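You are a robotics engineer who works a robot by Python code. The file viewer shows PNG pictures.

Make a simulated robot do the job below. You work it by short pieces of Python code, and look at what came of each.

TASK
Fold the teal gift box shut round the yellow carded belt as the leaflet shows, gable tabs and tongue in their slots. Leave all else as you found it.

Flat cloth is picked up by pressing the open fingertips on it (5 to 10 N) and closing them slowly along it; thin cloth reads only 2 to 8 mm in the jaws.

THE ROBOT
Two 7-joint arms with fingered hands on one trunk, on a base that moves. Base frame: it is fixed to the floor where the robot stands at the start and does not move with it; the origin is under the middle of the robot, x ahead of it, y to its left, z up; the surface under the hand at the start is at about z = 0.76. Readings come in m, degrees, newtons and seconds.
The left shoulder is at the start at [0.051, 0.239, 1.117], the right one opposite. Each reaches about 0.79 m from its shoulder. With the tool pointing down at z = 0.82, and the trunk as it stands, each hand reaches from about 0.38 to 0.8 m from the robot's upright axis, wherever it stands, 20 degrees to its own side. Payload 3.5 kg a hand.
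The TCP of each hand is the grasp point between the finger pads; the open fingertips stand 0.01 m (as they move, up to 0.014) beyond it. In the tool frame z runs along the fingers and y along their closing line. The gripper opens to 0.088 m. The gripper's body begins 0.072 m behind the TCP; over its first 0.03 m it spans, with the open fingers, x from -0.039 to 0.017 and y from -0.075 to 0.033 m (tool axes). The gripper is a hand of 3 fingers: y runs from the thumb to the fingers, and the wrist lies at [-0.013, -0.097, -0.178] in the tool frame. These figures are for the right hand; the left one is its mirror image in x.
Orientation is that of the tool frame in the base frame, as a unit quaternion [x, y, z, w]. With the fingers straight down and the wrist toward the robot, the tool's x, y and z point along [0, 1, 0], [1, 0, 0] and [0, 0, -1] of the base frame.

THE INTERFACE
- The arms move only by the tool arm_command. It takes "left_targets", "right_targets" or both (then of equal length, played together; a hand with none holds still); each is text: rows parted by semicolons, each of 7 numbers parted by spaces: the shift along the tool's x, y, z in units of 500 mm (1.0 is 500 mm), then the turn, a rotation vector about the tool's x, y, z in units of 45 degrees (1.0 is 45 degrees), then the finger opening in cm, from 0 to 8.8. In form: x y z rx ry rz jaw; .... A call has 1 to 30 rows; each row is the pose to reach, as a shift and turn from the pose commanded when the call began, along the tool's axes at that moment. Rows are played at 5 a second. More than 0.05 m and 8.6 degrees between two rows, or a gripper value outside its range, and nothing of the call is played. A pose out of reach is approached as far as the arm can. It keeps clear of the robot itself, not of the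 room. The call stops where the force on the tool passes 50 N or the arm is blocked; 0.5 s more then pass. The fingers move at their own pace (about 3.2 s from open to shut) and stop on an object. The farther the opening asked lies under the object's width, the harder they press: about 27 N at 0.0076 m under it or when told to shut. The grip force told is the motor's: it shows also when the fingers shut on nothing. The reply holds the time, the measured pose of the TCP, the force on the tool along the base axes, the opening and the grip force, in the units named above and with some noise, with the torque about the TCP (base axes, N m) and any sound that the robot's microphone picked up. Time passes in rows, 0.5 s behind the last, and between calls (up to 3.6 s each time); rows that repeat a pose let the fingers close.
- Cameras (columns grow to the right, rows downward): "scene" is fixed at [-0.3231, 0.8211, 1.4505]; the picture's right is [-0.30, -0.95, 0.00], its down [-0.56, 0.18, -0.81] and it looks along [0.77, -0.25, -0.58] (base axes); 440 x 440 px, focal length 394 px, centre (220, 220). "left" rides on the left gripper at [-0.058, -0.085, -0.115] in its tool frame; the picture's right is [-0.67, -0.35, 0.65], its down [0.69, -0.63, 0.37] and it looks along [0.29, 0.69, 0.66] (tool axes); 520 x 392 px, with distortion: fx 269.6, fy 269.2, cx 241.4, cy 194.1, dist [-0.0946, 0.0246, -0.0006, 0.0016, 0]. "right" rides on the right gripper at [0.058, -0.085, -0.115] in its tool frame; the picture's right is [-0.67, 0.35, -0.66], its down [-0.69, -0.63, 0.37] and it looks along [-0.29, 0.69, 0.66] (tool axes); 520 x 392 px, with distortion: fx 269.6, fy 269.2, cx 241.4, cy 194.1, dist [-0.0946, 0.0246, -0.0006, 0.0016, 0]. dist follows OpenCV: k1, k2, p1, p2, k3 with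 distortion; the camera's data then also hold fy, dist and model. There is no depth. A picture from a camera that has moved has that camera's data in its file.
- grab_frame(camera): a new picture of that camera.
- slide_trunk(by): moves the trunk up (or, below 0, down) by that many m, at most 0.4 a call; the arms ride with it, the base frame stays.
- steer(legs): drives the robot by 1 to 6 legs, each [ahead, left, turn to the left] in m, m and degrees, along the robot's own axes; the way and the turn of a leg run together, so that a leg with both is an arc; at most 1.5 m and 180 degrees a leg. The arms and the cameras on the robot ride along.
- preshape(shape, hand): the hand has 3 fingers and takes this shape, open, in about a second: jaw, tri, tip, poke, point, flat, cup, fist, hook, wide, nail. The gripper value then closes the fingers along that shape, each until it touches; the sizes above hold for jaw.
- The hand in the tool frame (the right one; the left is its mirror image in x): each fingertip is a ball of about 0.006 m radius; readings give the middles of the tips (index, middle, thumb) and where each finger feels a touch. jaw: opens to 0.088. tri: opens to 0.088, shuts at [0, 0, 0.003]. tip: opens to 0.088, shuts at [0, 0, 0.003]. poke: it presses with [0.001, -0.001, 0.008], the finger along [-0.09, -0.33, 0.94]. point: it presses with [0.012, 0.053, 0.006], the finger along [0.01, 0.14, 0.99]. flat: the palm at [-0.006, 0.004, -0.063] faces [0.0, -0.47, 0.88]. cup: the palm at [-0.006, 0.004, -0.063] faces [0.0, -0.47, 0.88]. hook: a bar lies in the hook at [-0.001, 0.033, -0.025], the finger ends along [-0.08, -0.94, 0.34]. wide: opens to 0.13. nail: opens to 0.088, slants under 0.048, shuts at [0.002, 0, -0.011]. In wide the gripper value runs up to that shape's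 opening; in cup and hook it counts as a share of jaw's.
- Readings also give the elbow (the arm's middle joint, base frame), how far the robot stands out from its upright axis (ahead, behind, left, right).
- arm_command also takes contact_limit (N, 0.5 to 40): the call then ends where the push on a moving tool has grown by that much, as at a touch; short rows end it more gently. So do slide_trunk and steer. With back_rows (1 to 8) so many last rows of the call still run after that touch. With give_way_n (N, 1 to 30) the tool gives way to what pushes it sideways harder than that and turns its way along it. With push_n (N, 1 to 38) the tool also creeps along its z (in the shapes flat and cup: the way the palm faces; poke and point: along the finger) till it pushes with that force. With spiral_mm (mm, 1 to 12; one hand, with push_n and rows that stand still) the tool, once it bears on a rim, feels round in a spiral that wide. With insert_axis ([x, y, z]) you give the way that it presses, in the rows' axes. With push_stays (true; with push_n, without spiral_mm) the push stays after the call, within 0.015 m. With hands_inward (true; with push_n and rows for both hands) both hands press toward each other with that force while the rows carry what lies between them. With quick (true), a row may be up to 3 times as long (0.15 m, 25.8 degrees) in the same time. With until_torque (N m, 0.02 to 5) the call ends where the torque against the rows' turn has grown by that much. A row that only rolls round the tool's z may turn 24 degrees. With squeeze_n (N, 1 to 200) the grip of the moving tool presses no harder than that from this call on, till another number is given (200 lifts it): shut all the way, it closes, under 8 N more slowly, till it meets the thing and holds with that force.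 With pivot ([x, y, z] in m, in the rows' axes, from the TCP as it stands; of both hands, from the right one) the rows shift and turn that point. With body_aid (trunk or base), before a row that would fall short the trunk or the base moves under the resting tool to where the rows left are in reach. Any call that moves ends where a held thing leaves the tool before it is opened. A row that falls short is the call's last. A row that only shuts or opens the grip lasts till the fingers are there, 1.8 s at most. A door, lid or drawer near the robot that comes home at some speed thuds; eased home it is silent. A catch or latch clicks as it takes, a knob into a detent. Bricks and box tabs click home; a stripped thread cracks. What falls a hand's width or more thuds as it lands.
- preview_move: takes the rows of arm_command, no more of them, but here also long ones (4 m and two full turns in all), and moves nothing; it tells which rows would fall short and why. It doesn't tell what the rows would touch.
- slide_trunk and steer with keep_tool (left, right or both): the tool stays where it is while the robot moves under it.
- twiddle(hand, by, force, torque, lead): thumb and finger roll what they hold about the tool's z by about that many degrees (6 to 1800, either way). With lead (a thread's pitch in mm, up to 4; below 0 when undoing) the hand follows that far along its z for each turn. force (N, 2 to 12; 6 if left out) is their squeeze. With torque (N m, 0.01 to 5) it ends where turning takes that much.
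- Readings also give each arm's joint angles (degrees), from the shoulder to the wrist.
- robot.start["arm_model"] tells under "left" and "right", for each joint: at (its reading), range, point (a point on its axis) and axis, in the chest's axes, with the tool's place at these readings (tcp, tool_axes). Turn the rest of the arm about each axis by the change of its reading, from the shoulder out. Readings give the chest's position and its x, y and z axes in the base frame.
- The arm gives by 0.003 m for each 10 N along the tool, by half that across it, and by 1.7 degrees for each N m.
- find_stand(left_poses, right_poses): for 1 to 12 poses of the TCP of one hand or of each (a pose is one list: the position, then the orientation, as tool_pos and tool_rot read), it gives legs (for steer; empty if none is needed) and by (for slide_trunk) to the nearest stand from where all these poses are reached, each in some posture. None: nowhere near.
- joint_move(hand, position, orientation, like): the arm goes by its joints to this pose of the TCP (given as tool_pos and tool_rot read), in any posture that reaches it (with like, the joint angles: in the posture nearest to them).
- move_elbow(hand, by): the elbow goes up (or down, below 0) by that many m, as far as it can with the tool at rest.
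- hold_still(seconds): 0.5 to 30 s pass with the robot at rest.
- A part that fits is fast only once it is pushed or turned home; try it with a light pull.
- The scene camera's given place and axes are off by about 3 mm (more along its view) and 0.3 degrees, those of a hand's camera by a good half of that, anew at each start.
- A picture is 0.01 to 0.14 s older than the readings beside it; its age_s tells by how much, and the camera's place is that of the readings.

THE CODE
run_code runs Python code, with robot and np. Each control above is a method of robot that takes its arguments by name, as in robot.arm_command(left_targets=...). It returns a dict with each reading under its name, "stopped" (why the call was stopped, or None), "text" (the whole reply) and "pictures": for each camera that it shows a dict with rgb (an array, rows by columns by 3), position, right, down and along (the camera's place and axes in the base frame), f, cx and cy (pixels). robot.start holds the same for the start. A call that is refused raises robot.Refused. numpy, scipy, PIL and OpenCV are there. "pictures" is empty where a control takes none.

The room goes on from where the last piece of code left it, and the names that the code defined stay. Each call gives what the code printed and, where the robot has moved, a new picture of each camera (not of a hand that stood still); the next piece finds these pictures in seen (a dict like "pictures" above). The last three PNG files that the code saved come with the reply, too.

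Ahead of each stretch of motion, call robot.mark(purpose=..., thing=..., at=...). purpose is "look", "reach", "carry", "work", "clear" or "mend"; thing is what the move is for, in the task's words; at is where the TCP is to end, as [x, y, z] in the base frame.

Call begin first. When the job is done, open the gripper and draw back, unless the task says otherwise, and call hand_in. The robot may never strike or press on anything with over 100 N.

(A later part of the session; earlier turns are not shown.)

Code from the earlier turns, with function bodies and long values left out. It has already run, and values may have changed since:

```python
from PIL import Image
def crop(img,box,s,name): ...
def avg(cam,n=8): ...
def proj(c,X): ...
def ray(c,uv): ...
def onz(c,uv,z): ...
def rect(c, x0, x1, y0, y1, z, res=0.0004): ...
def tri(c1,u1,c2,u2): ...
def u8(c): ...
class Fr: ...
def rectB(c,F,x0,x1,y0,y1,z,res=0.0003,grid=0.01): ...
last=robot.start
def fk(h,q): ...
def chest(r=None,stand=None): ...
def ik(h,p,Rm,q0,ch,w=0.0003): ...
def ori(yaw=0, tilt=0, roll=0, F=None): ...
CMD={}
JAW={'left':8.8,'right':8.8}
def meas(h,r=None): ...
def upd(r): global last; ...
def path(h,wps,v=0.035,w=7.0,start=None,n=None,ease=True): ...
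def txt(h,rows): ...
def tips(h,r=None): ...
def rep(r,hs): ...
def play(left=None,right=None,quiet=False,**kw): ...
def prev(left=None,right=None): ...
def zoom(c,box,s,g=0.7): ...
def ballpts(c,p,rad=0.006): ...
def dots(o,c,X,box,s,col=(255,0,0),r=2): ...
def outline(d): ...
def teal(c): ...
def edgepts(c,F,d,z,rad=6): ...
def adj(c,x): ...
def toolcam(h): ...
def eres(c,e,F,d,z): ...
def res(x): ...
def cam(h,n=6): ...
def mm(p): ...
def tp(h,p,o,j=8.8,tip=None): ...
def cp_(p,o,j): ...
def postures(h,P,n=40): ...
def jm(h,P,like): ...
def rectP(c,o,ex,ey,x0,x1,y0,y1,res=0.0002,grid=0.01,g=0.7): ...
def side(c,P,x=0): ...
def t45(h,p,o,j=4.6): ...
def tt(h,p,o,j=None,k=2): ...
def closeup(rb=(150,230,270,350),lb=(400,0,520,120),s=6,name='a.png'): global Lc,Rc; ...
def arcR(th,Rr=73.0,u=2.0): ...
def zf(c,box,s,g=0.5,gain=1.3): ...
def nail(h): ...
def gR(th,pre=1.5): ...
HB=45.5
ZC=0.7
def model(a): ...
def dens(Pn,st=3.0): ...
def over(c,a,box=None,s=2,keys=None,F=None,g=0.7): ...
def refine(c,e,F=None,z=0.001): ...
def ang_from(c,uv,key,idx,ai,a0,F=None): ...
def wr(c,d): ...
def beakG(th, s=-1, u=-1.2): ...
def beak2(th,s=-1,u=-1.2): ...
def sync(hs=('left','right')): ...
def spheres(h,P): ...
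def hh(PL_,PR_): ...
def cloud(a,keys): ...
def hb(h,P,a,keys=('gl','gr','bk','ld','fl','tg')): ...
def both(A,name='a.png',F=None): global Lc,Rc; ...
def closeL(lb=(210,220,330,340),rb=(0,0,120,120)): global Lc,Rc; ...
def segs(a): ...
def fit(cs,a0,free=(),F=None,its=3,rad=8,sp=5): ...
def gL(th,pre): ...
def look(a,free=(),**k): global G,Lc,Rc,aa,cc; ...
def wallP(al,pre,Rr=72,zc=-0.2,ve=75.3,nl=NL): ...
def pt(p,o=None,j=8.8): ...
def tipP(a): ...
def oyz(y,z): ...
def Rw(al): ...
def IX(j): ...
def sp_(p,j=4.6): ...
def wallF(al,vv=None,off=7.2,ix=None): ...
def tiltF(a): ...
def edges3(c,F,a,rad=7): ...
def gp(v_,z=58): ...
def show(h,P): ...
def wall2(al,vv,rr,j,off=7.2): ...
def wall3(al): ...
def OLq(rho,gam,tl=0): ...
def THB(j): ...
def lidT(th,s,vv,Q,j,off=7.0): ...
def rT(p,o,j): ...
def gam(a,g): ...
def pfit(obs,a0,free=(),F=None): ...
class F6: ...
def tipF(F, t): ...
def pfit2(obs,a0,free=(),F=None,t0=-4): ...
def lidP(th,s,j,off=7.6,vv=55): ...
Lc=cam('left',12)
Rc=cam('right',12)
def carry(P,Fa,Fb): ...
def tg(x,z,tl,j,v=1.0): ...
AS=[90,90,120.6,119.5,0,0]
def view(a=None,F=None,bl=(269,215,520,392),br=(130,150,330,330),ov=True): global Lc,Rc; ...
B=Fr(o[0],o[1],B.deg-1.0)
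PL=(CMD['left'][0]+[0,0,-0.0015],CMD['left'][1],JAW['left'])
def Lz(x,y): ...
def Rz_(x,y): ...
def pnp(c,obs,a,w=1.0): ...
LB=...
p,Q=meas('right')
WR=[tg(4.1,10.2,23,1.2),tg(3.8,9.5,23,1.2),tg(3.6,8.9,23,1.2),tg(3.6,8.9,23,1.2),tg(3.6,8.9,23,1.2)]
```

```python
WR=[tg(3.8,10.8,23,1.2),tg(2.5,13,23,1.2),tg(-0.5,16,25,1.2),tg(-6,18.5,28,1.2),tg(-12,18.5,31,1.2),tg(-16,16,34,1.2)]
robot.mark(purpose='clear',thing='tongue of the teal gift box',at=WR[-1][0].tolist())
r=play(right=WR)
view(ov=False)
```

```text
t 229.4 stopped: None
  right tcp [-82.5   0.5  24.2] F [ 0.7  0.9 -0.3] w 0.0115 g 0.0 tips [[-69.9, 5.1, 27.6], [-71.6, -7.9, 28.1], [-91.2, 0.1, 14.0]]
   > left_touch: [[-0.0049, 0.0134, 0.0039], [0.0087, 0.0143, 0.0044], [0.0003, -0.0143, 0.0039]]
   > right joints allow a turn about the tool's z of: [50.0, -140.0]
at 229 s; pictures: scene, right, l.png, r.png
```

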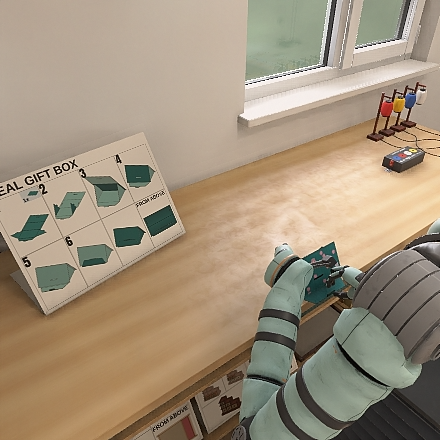

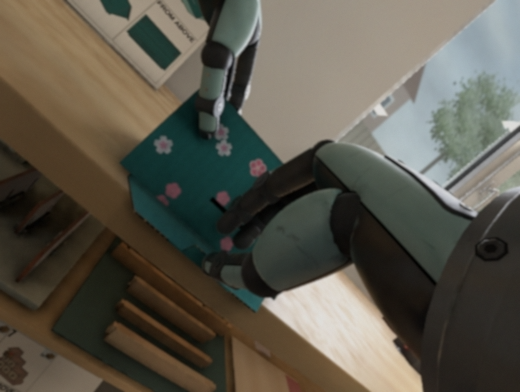

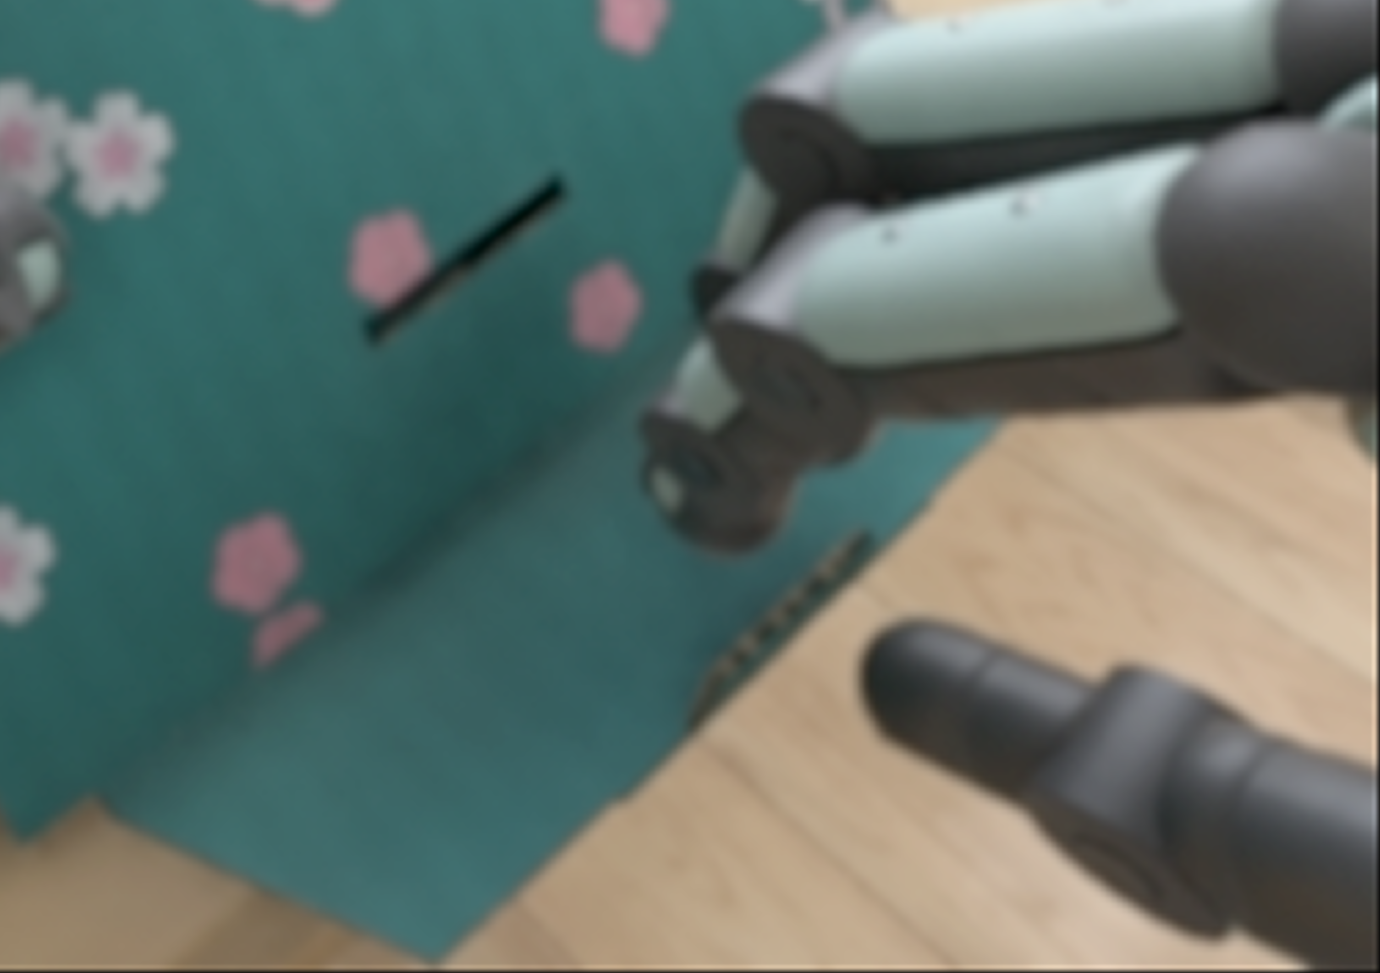

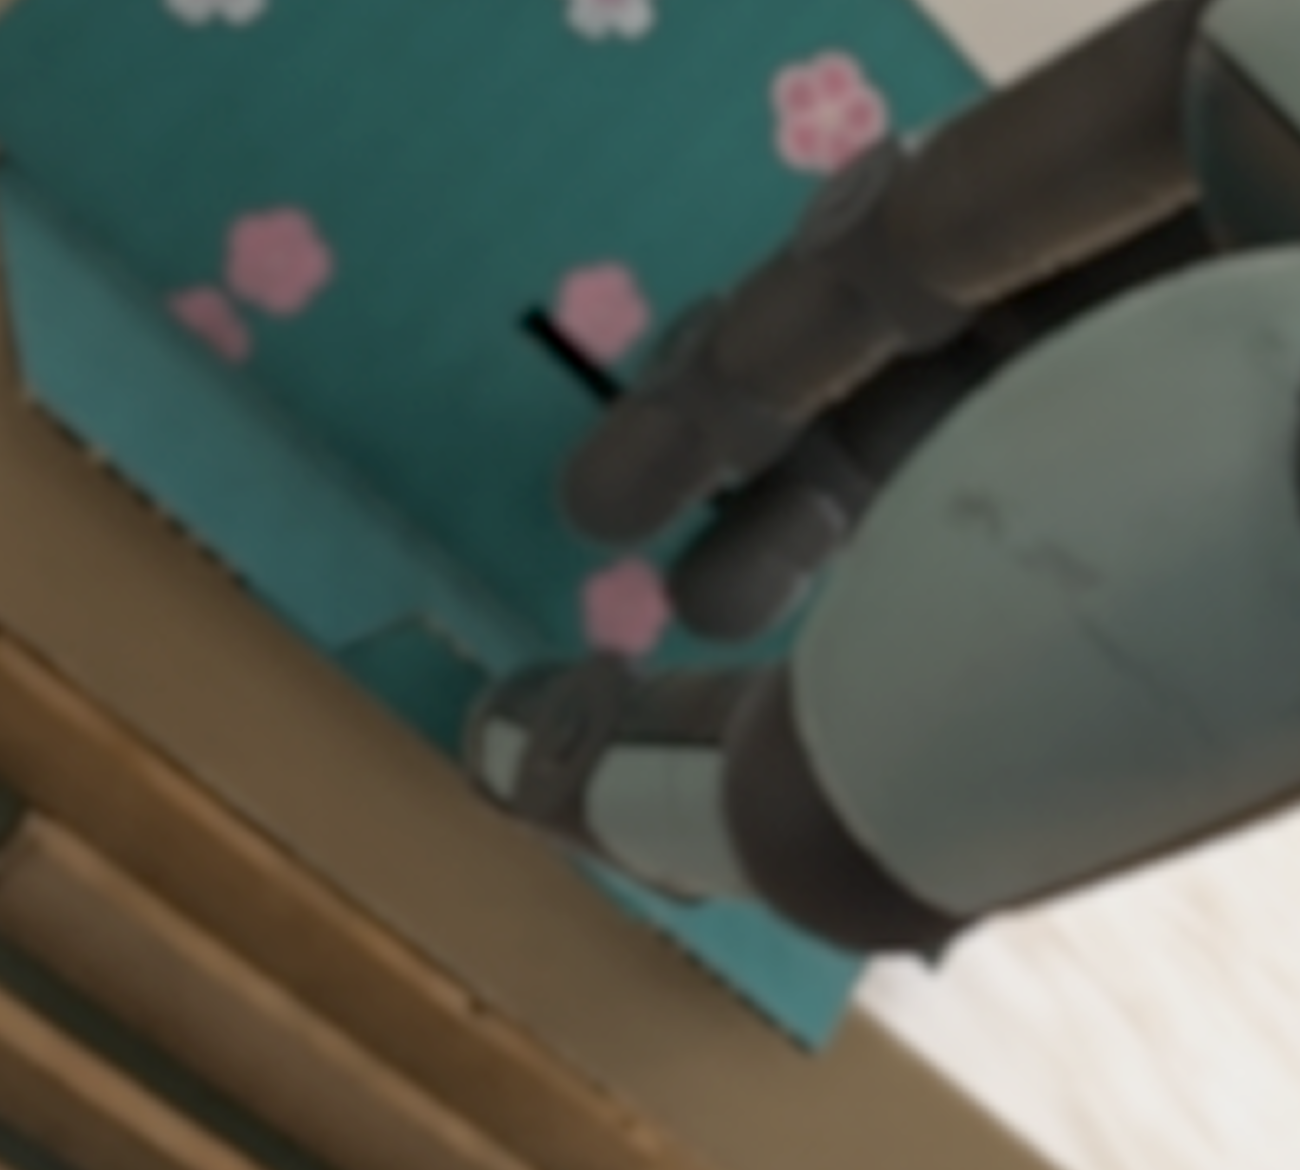

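```python
LB=pnp(Lc,[('fl',2,Lz(438,966)),('fl',3,Lz(97,796)),('ld',2,Lz(23,843)),('tg',3,Lz(692,733)),('bk',1,np.array([397.5,126]))],AS)
print(ang_from(LB,Lz(868,535),'tg',1,5,[*AS[:5],90]),ang_from(LB,Lz(713,671),'tg',2,5,[*AS[:5],90]))
RB=pnp(Rc,[('fl',2,Rz_(24,398)),('fl',1,Rz_(820,1052)),('tg',3,Rz_(335,655)),('ld',2,np.array([121,161.5])),('ld',1,Rz_(935,970))],AS)
print(ang_from(RB,Rz_(420,613),'tg',2,5,[*AS[:5],90]))
def T2(a,b): 
    o=tri([(LB,a),(RB,b)]) ; return o
try: print(T2(Lz(370,336),Rz_(526,314)))
except Exception as e: print(e)
```

```text
[-0.85 -0.31  1.64  0.08 -0.54 -0.6 ] [-0.6 -0.6  2.1  1.8 -0.7 -1.  -0.4 -0.1 -0.6 -0.2]
(np.float64(91.9792795699428), array([-0.1544,  0.2114])) (np.float64(95.87585952440546), array([-0.248 ,  0.3029]))
[ 0.13 -0.68  2.6   0.33 -0.12  0.01] [ 1.  -0.7 -1.2 -0.5  0.5  0.3 -0.6  0.9  0.  -0.2]
(np.float64(93.25245069214654), array([0.9775, 0.0879]))
tri() missing 3 required positional arguments: 'u1', 'c2', and 'u2'
at 229 s; pictures: none, as the robot has not moved
```

```python
H0=np.array([-HB,0,ZC])
for n,a,b in [('slot',Lz(370,336),Rz_(526,314)),('tip',Lz(713,671),Rz_(420,613)),('base',Lz(692,733),Rz_(335,655)),('fl1',Lz(256,563),Rz_(278,261)),('fl2',Lz(388,257),Rz_(603,310)),('fl3',Lz(605,307),Rz_(625,606))]:
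    X,e=tri(LB,a,RB,b); X=B.l(X)*1000; d=X-H0; print(n,X.round(1),round(e*1000,2),'R',np.hypot(d[0],d[2]).round(1),'ang',np.degrees(np.arctan2(d[2],-d[0])).round(1))
print((B.l(onz(LB,np.array([Lz(255,885),Lz(170,965)]),0.76))*1000).round(1),(B.l(onz(LB,np.array([Lz(335,925),Lz(290,968)]),0.76-0.03))*1000).round(1))
Image.fromarray(zoom(Lc,(320,235,390,290),16,0.45)).save('a.png')
```

```text
slot [-31.9  15.8  24.1] 0.15 R 27.0 ang 120.2
tip [-73.8  11.6   8.7] 0.71 R 29.4 ang 15.8
base [-75.   14.5   0.8] 0.48 R 29.5 ang 0.2
fl1 [-38.9  39.3  11.7] 0.17 R 12.8 ang 121.1
fl2 [-28.5   9.5  29.6] 0.11 R 33.5 ang 120.5
fl3 [-39.3 -14.7   9.6] 0.34 R 10.9 ang 124.6
[[-59.8  58.4   0. ]
 [-60.6  69.7   0. ]] [[-60.   48.6 -30. ]
 [-60.4  55.7 -30. ]]
at 229 s; pictures: a.png
```

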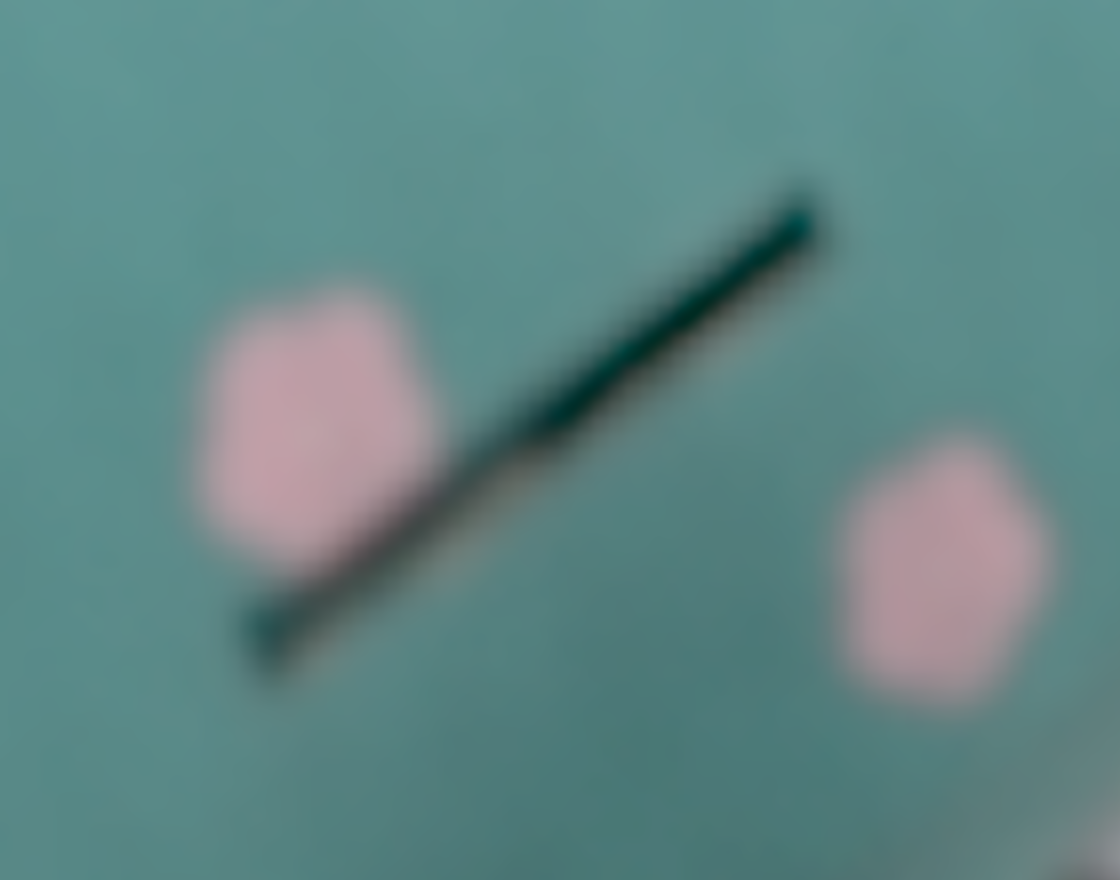

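```python
def flapT(ph,rr=None,tl=None,j=None,off=None,v=1.0):
    t=np.radians(ph); rr=np.interp(ph,[0,30,100],[26.5,25.5,20]) if rr is None else rr
    off=np.interp(ph,[0,50,90,120],[7,7,7.8,8.3]) if off is None else off
    p=H0+rr*np.array([-np.cos(t),0,np.sin(t)])+off*np.array([-np.sin(t),0,-np.cos(t)])+[0,v,0]
    return rT(p,(0,np.interp(ph,[0,100],[52,56]) if tl is None else tl,0),np.interp(ph,[30,80],[2.0,1.5]) if j is None else j)
W1=path('right',[tg(-15,4,43,1.8),tg(-12,-6.5,51,2.0),tg(-5,-9.5,52,2.0),tg(2.8,-9,52,2.0)],v=0.007,w=4)
phs=[0,8,18,30,43,56,68,79,88,94,97]
W2=[flapT(t) for t in phs]
for P in W1: print((B.l(spheres('right',P)[0][0])*1000).round(0),hb('right',P,[*AS[:4],0,94],keys=('ld','fl','tg')))
for t,P in zip(phs,W2):
    s,rs=spheres('right',P); X=cloud([*AS[:4],t,94],('tg',))['tg']; D=(np.linalg.norm(s[:,None]-X[None],axis=2).min(1)-rs)*1000
    print(t,(B.l(s[0])*1000).round(0),hb('right',P,[*AS[:4],t,94],keys=('ld',))['ld'],D[12:].min().round(1),hh(PL,P))
prev(right=W1+W2+[flapT(118,20,63,1.5)])
```

```text
[-92.   1.  14.] {'ld': (30, 12), 'fl': (15, 0), 'tg': (12, 0), 'tab': (8, 0)}
[-91.   1.  10.] {'ld': (28, 12), 'fl': (13, 0), 'tg': (11, 0), 'tab': (3, 0)}
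[-91.   1.   5.] {'ld': (26, 12), 'fl': (10, 0), 'tg': (10, 12), 'tab': (-1, 0)}
[-90.   1.   1.] {'ld': (24, 12), 'fl': (9, 0), 'tg': (8, 12), 'tab': (-6, 0)}
[-89.   1.  -4.] {'ld': (22, 30), 'fl': (8, 0), 'tg': (6, 12), 'tab': (-11, 0)}
[-86.   1.  -8.] {'ld': (19, 30), 'fl': (8, 0), 'tg': (5, 12), 'tab': (-14, 0)}
[-80.   1.  -9.] {'ld': (13, 30), 'fl': (5, 0), 'tg': (5, 0), 'tab': (-17, 50)}
[-75.   1.  -9.] {'ld': (10, 12), 'fl': (3, 0), 'tg': (3, 0), 'tab': (-17, 50)}
[-73.   1.  -9.] {'ld': (8, 12), 'fl': (3, 0), 'tg': (3, 1), 'tab': (-17, 50)}
0 [-72.   1.  -6.] (9, 12) 17.7 (49, (0, 17))
8 [-73.   1.  -2.] (11, 12) 15.8 (49, (0, 16))
18 [-73.   1.   2.] (13, 30) 13.6 (48, (0, 16))
30 [-71.   1.   8.] (15, 12) 11.4 (47, (0, 14))
43 [-69.   1.  13.] (16, 12) 8.6 (45, (0, 14))
56 [-65.   1.  16.] (15, 12) 6.5 (44, (0, 14))
68 [-61.   1.  19.] (13, 12) 5.4 (42, (0, 14))
79 [-57.   1.  21.] (11, 30) 5.6 (41, (0, 13))
88 [-54.   1.  22.] (9, 30) 7.1 (39, (0, 13))
94 [-52.   1.  22.] (8, 30) 8.1 (38, (0, 13))
97 [-51.   1.  22.] (7, 12) 8.5 (38, (0, 14))
every row is in reach
right fingertips at the last pose, as now bent (base frame): [[0.264, 0.396, 0.804], [0.267, 0.382, 0.804], [0.254, 0.387, 0.782]]
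at 229 s; pictures: scene
```

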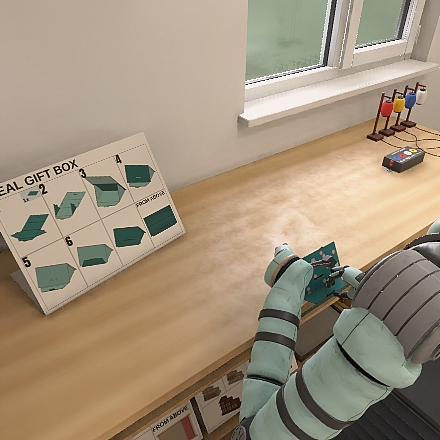

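```python
PL=(CMD['left'][0]+[0,0,-0.0008],CMD['left'][1],JAW['left'])
robot.mark(purpose='reach',thing='front flap of the teal gift box',at=W1[-1][0].tolist())
r=play(left=path('left',[PL],n=3,ease=False),right=W1)
if not r['stopped'] and np.linalg.norm(r['right_wrist_force'])<3:
    W2=[flapT(t) for t in [0,8,18,30,43,56,68,79,87,92,95]]
    robot.mark(purpose='work',thing='front flap of the teal gift box',at=W2[-1][0].tolist())
    r=play(right=W2,contact_limit=7)
view(ov=False)
Image.fromarray(zoom(Lc,(310,230,400,310),14,0.5)).save('a.png')
```

```text
t 231.6 stopped: None
  left tcp [-4.2 51.  60.4] F [ 0.1 -0.9  6.2] w 0.025 g 5.1 tips [[11.8, 42.0, 64.0], [16.7, 53.3, 56.3], [-21.8, 52.1, 56.0]]
  right tcp [-64.6   2.2   3.7] F [-0.5  0.2 -0.2] w 0.0183 g 0.1 tips [[-52.5, 6.7, 12.9], [-52.2, -6.7, 14.9], [-72.1, 1.7, -10.3]]
   > left_touch: [[-0.0049, 0.0146, 0.0041], [0.0097, 0.0152, 0.005], [0.0013, -0.0143, 0.0039]]
   > left joints allow a turn about the tool's z of: [40.0, -60.0]
   > right joints allow a turn about the tool's z of: [40.0, -140.0]
t 234.3 stopped: None
  right tcp [-46.4   1.2  33.1] F [-2.9 -0.4 -1.1] w 0.0142 g 0.1 tips [[-34.8, 5.6, 42.5], [-35.8, -8.5, 42.6], [-52.4, 1.6, 19.1]]
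   > left_touch: [[-0.0051, 0.0143, 0.0055], [0.0098, 0.0165, 0.0059], [0.0009, -0.0146, 0.0043]]
   > right_touch: [-, -, [-0.0003, -0.0117, 0.0065]]
   > right joints allow a turn about the tool's z of: [50.0, -140.0]
at 234 s; pictures: scene, right, l.png, r.png, a.png
```

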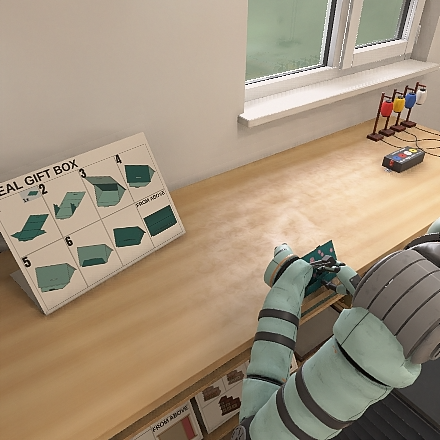

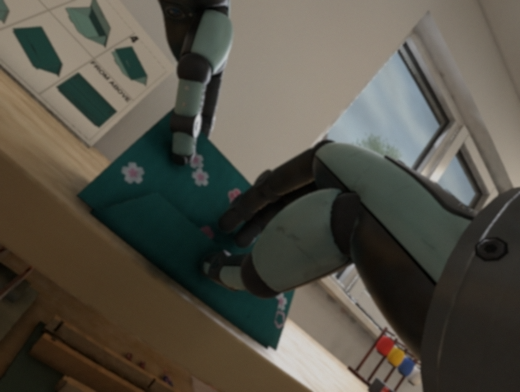

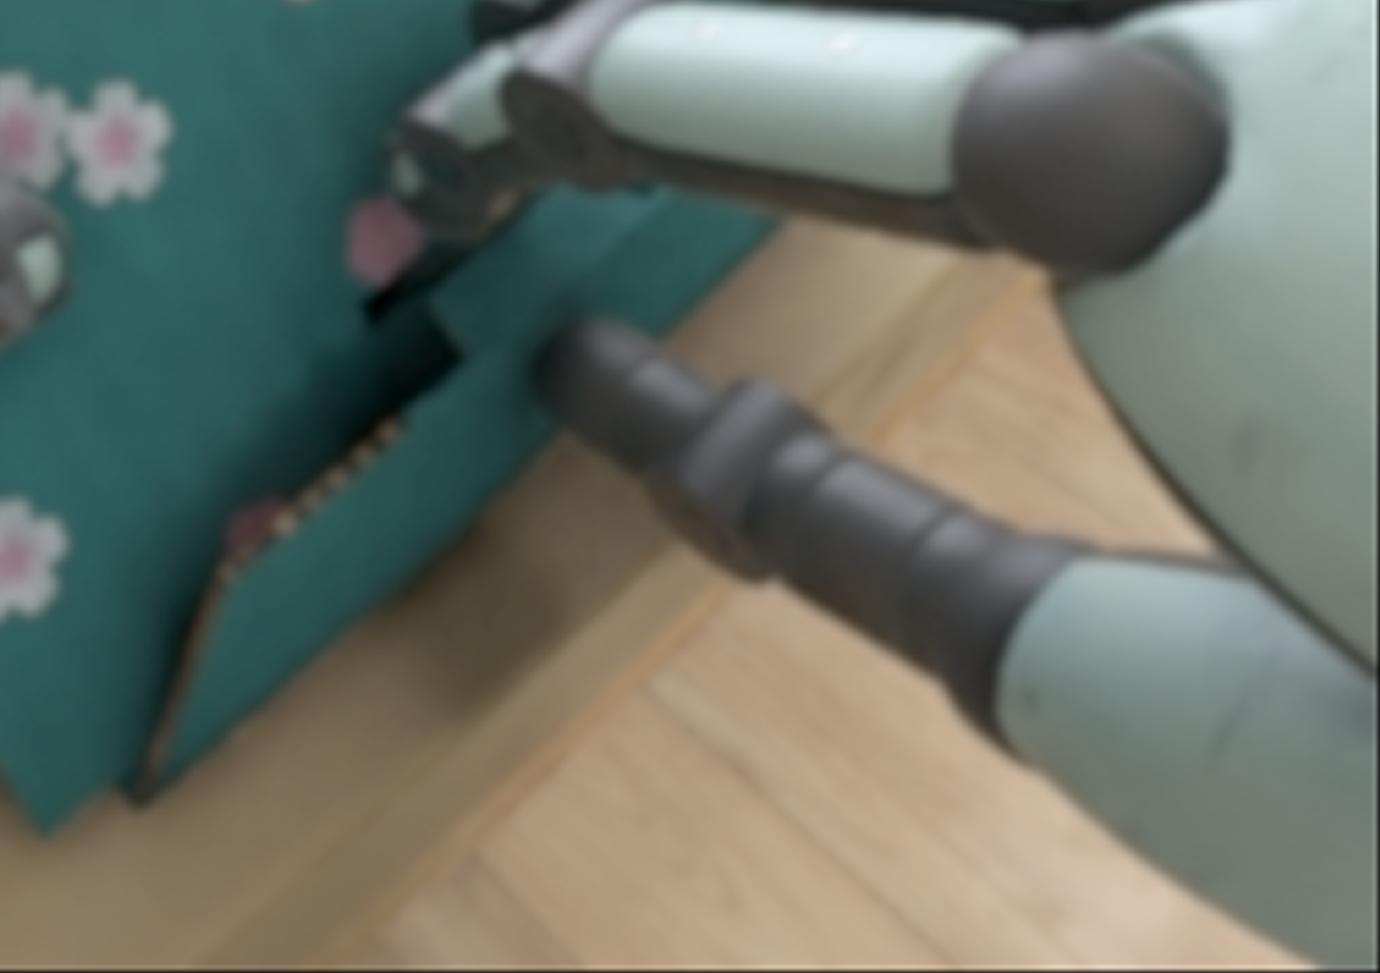

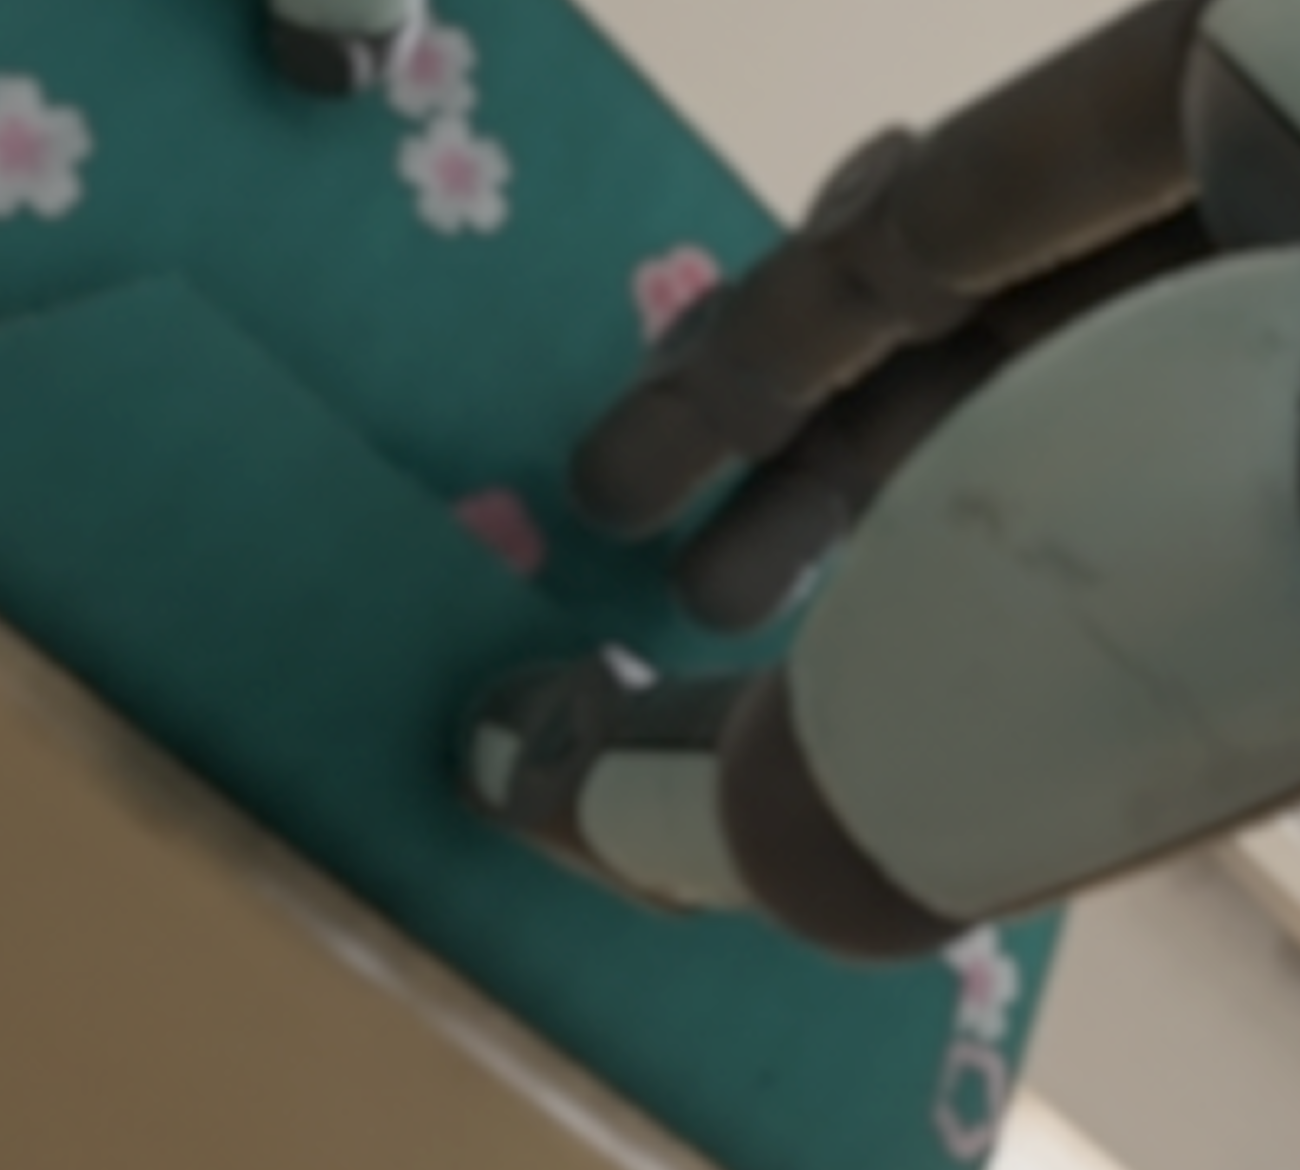

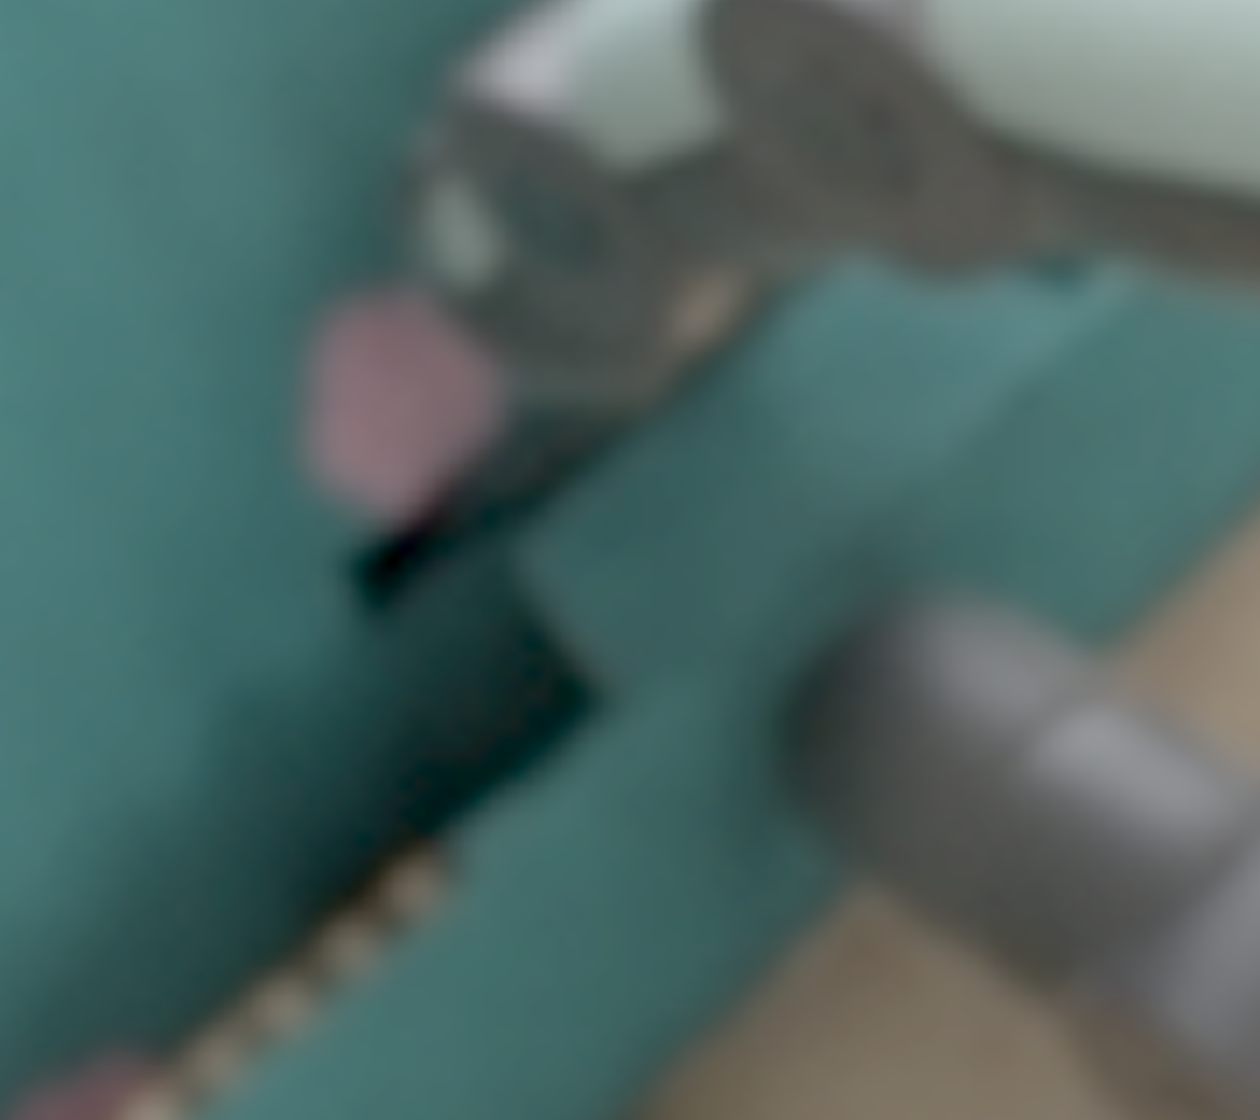

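```python
a=[*AS[:4],92,94]
Image.fromarray(over(wr(LB,Lc),a,(200,100,470,392),4.5,keys=['ld','fl','tg'])).save('l.png'); Image.fromarray(over(Rc,a,(50,90,330,380),4.5,keys=['ld','fl','tg'],g=0.5)).save('r.png')
print(last['left_wrist_force'],[l for l in last['text'].split('\n') if 'moment' in l])
```

```text
[2.3, -0.2, 6.5] ['left_moment: [-0.01, -0.02, 0.02]', 'right_moment: [-0.03, 0.02, 0.0]']
at 234 s; pictures: l.png, r.png
```

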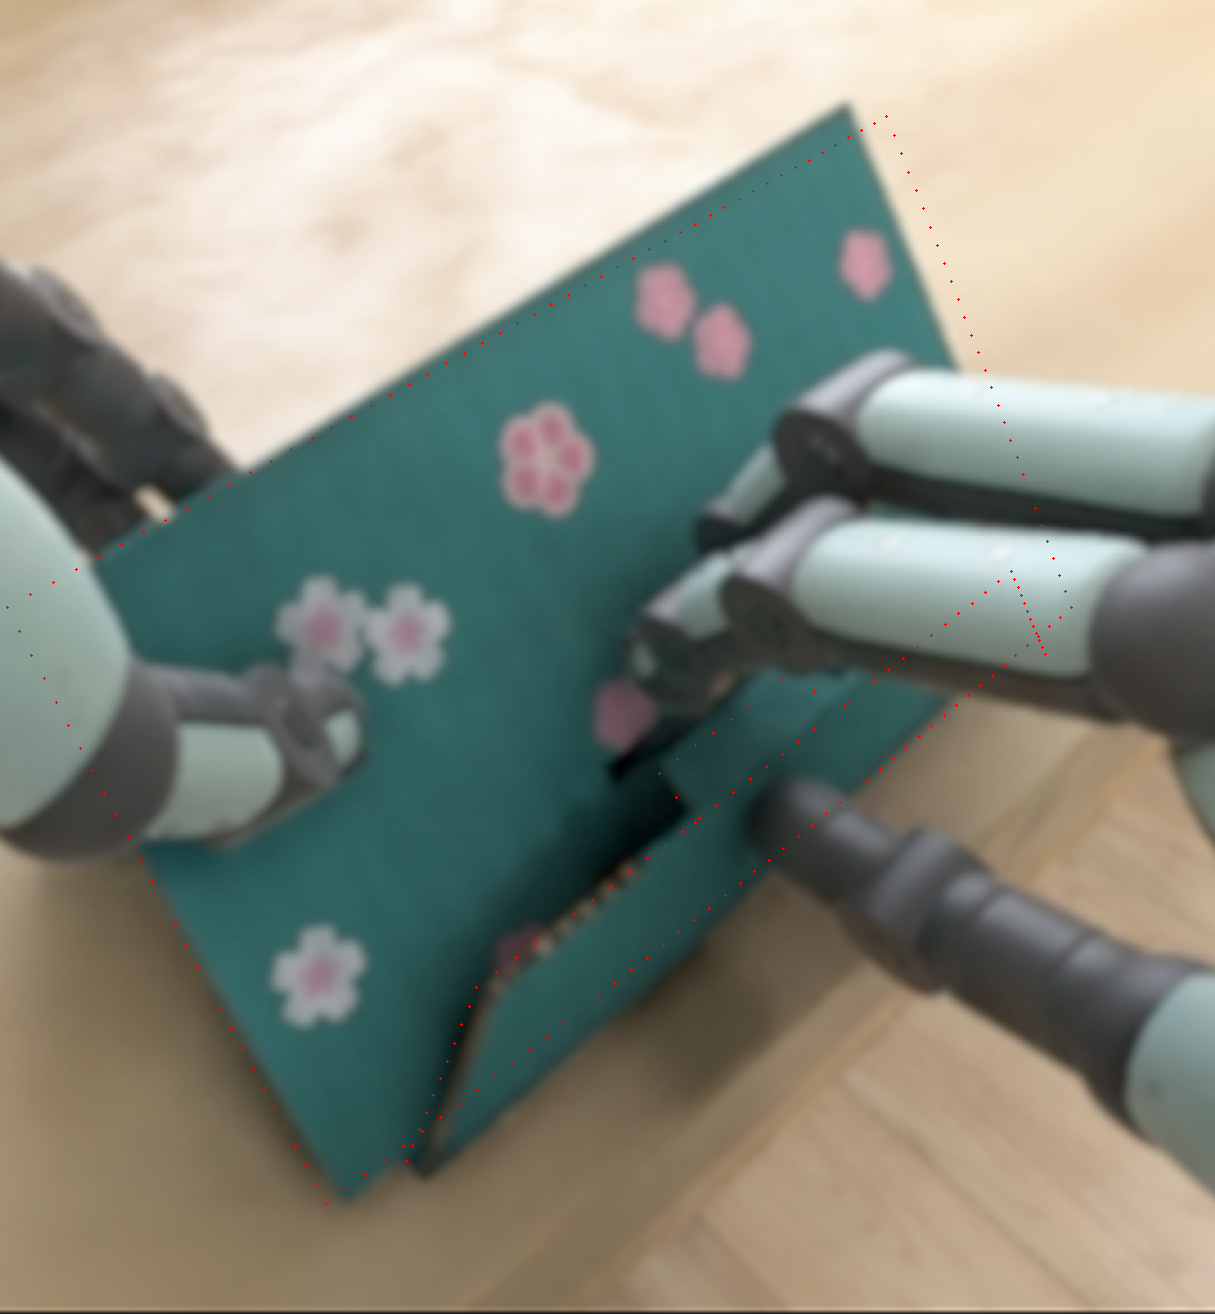

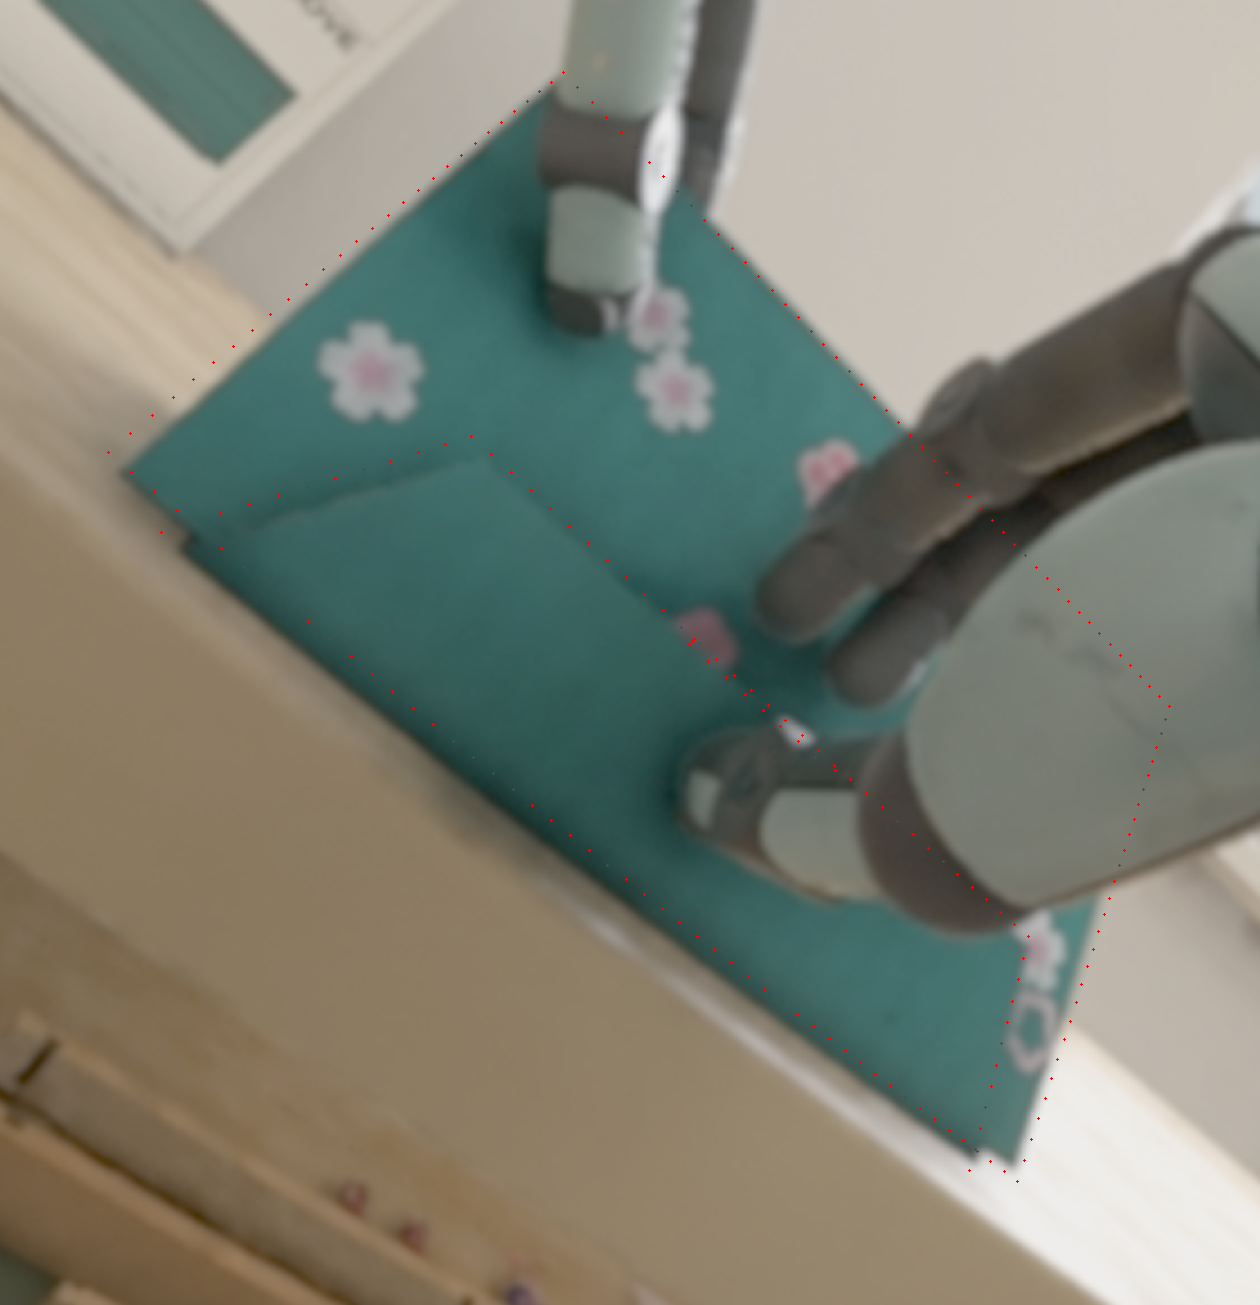

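```python
W3=[flapT(t,20,tl,1.5) for t,tl in [(97.5,56.5),(100,57.5),(102.5,58.5),(105,59.5),(107,60.5),(109,61)]]
robot.mark(purpose='work',thing='tongue into the slot of the lid',at=W3[-1][0].tolist())
r=play(right=W3,contact_limit=2.5)
view(ov=False)
Image.fromarray(zoom(Lc,(310,230,400,310),14,0.5)).save('a.png')
```

```text
t 236.2 stopped: None
  right tcp [-40.5   0.6  34.2] F [-2.7  0.2 -0.6] w 0.0127 g 0.1 tips [[-29.8, 4.9, 44.6], [-30.9, -9.2, 44.6], [-44.7, 0.6, 20.4]]
   > left_touch: [[-0.0051, 0.0149, 0.0052], [0.01, 0.0157, 0.0063], [0.0013, -0.0149, 0.0042]]
   > right_touch: [-, -, [0.003, -0.0169, 0.0093]]
   > right joints allow a turn about the tool's z of: [50.0, -140.0]
at 236 s; pictures: scene, right, l.png, r.png, a.png
```

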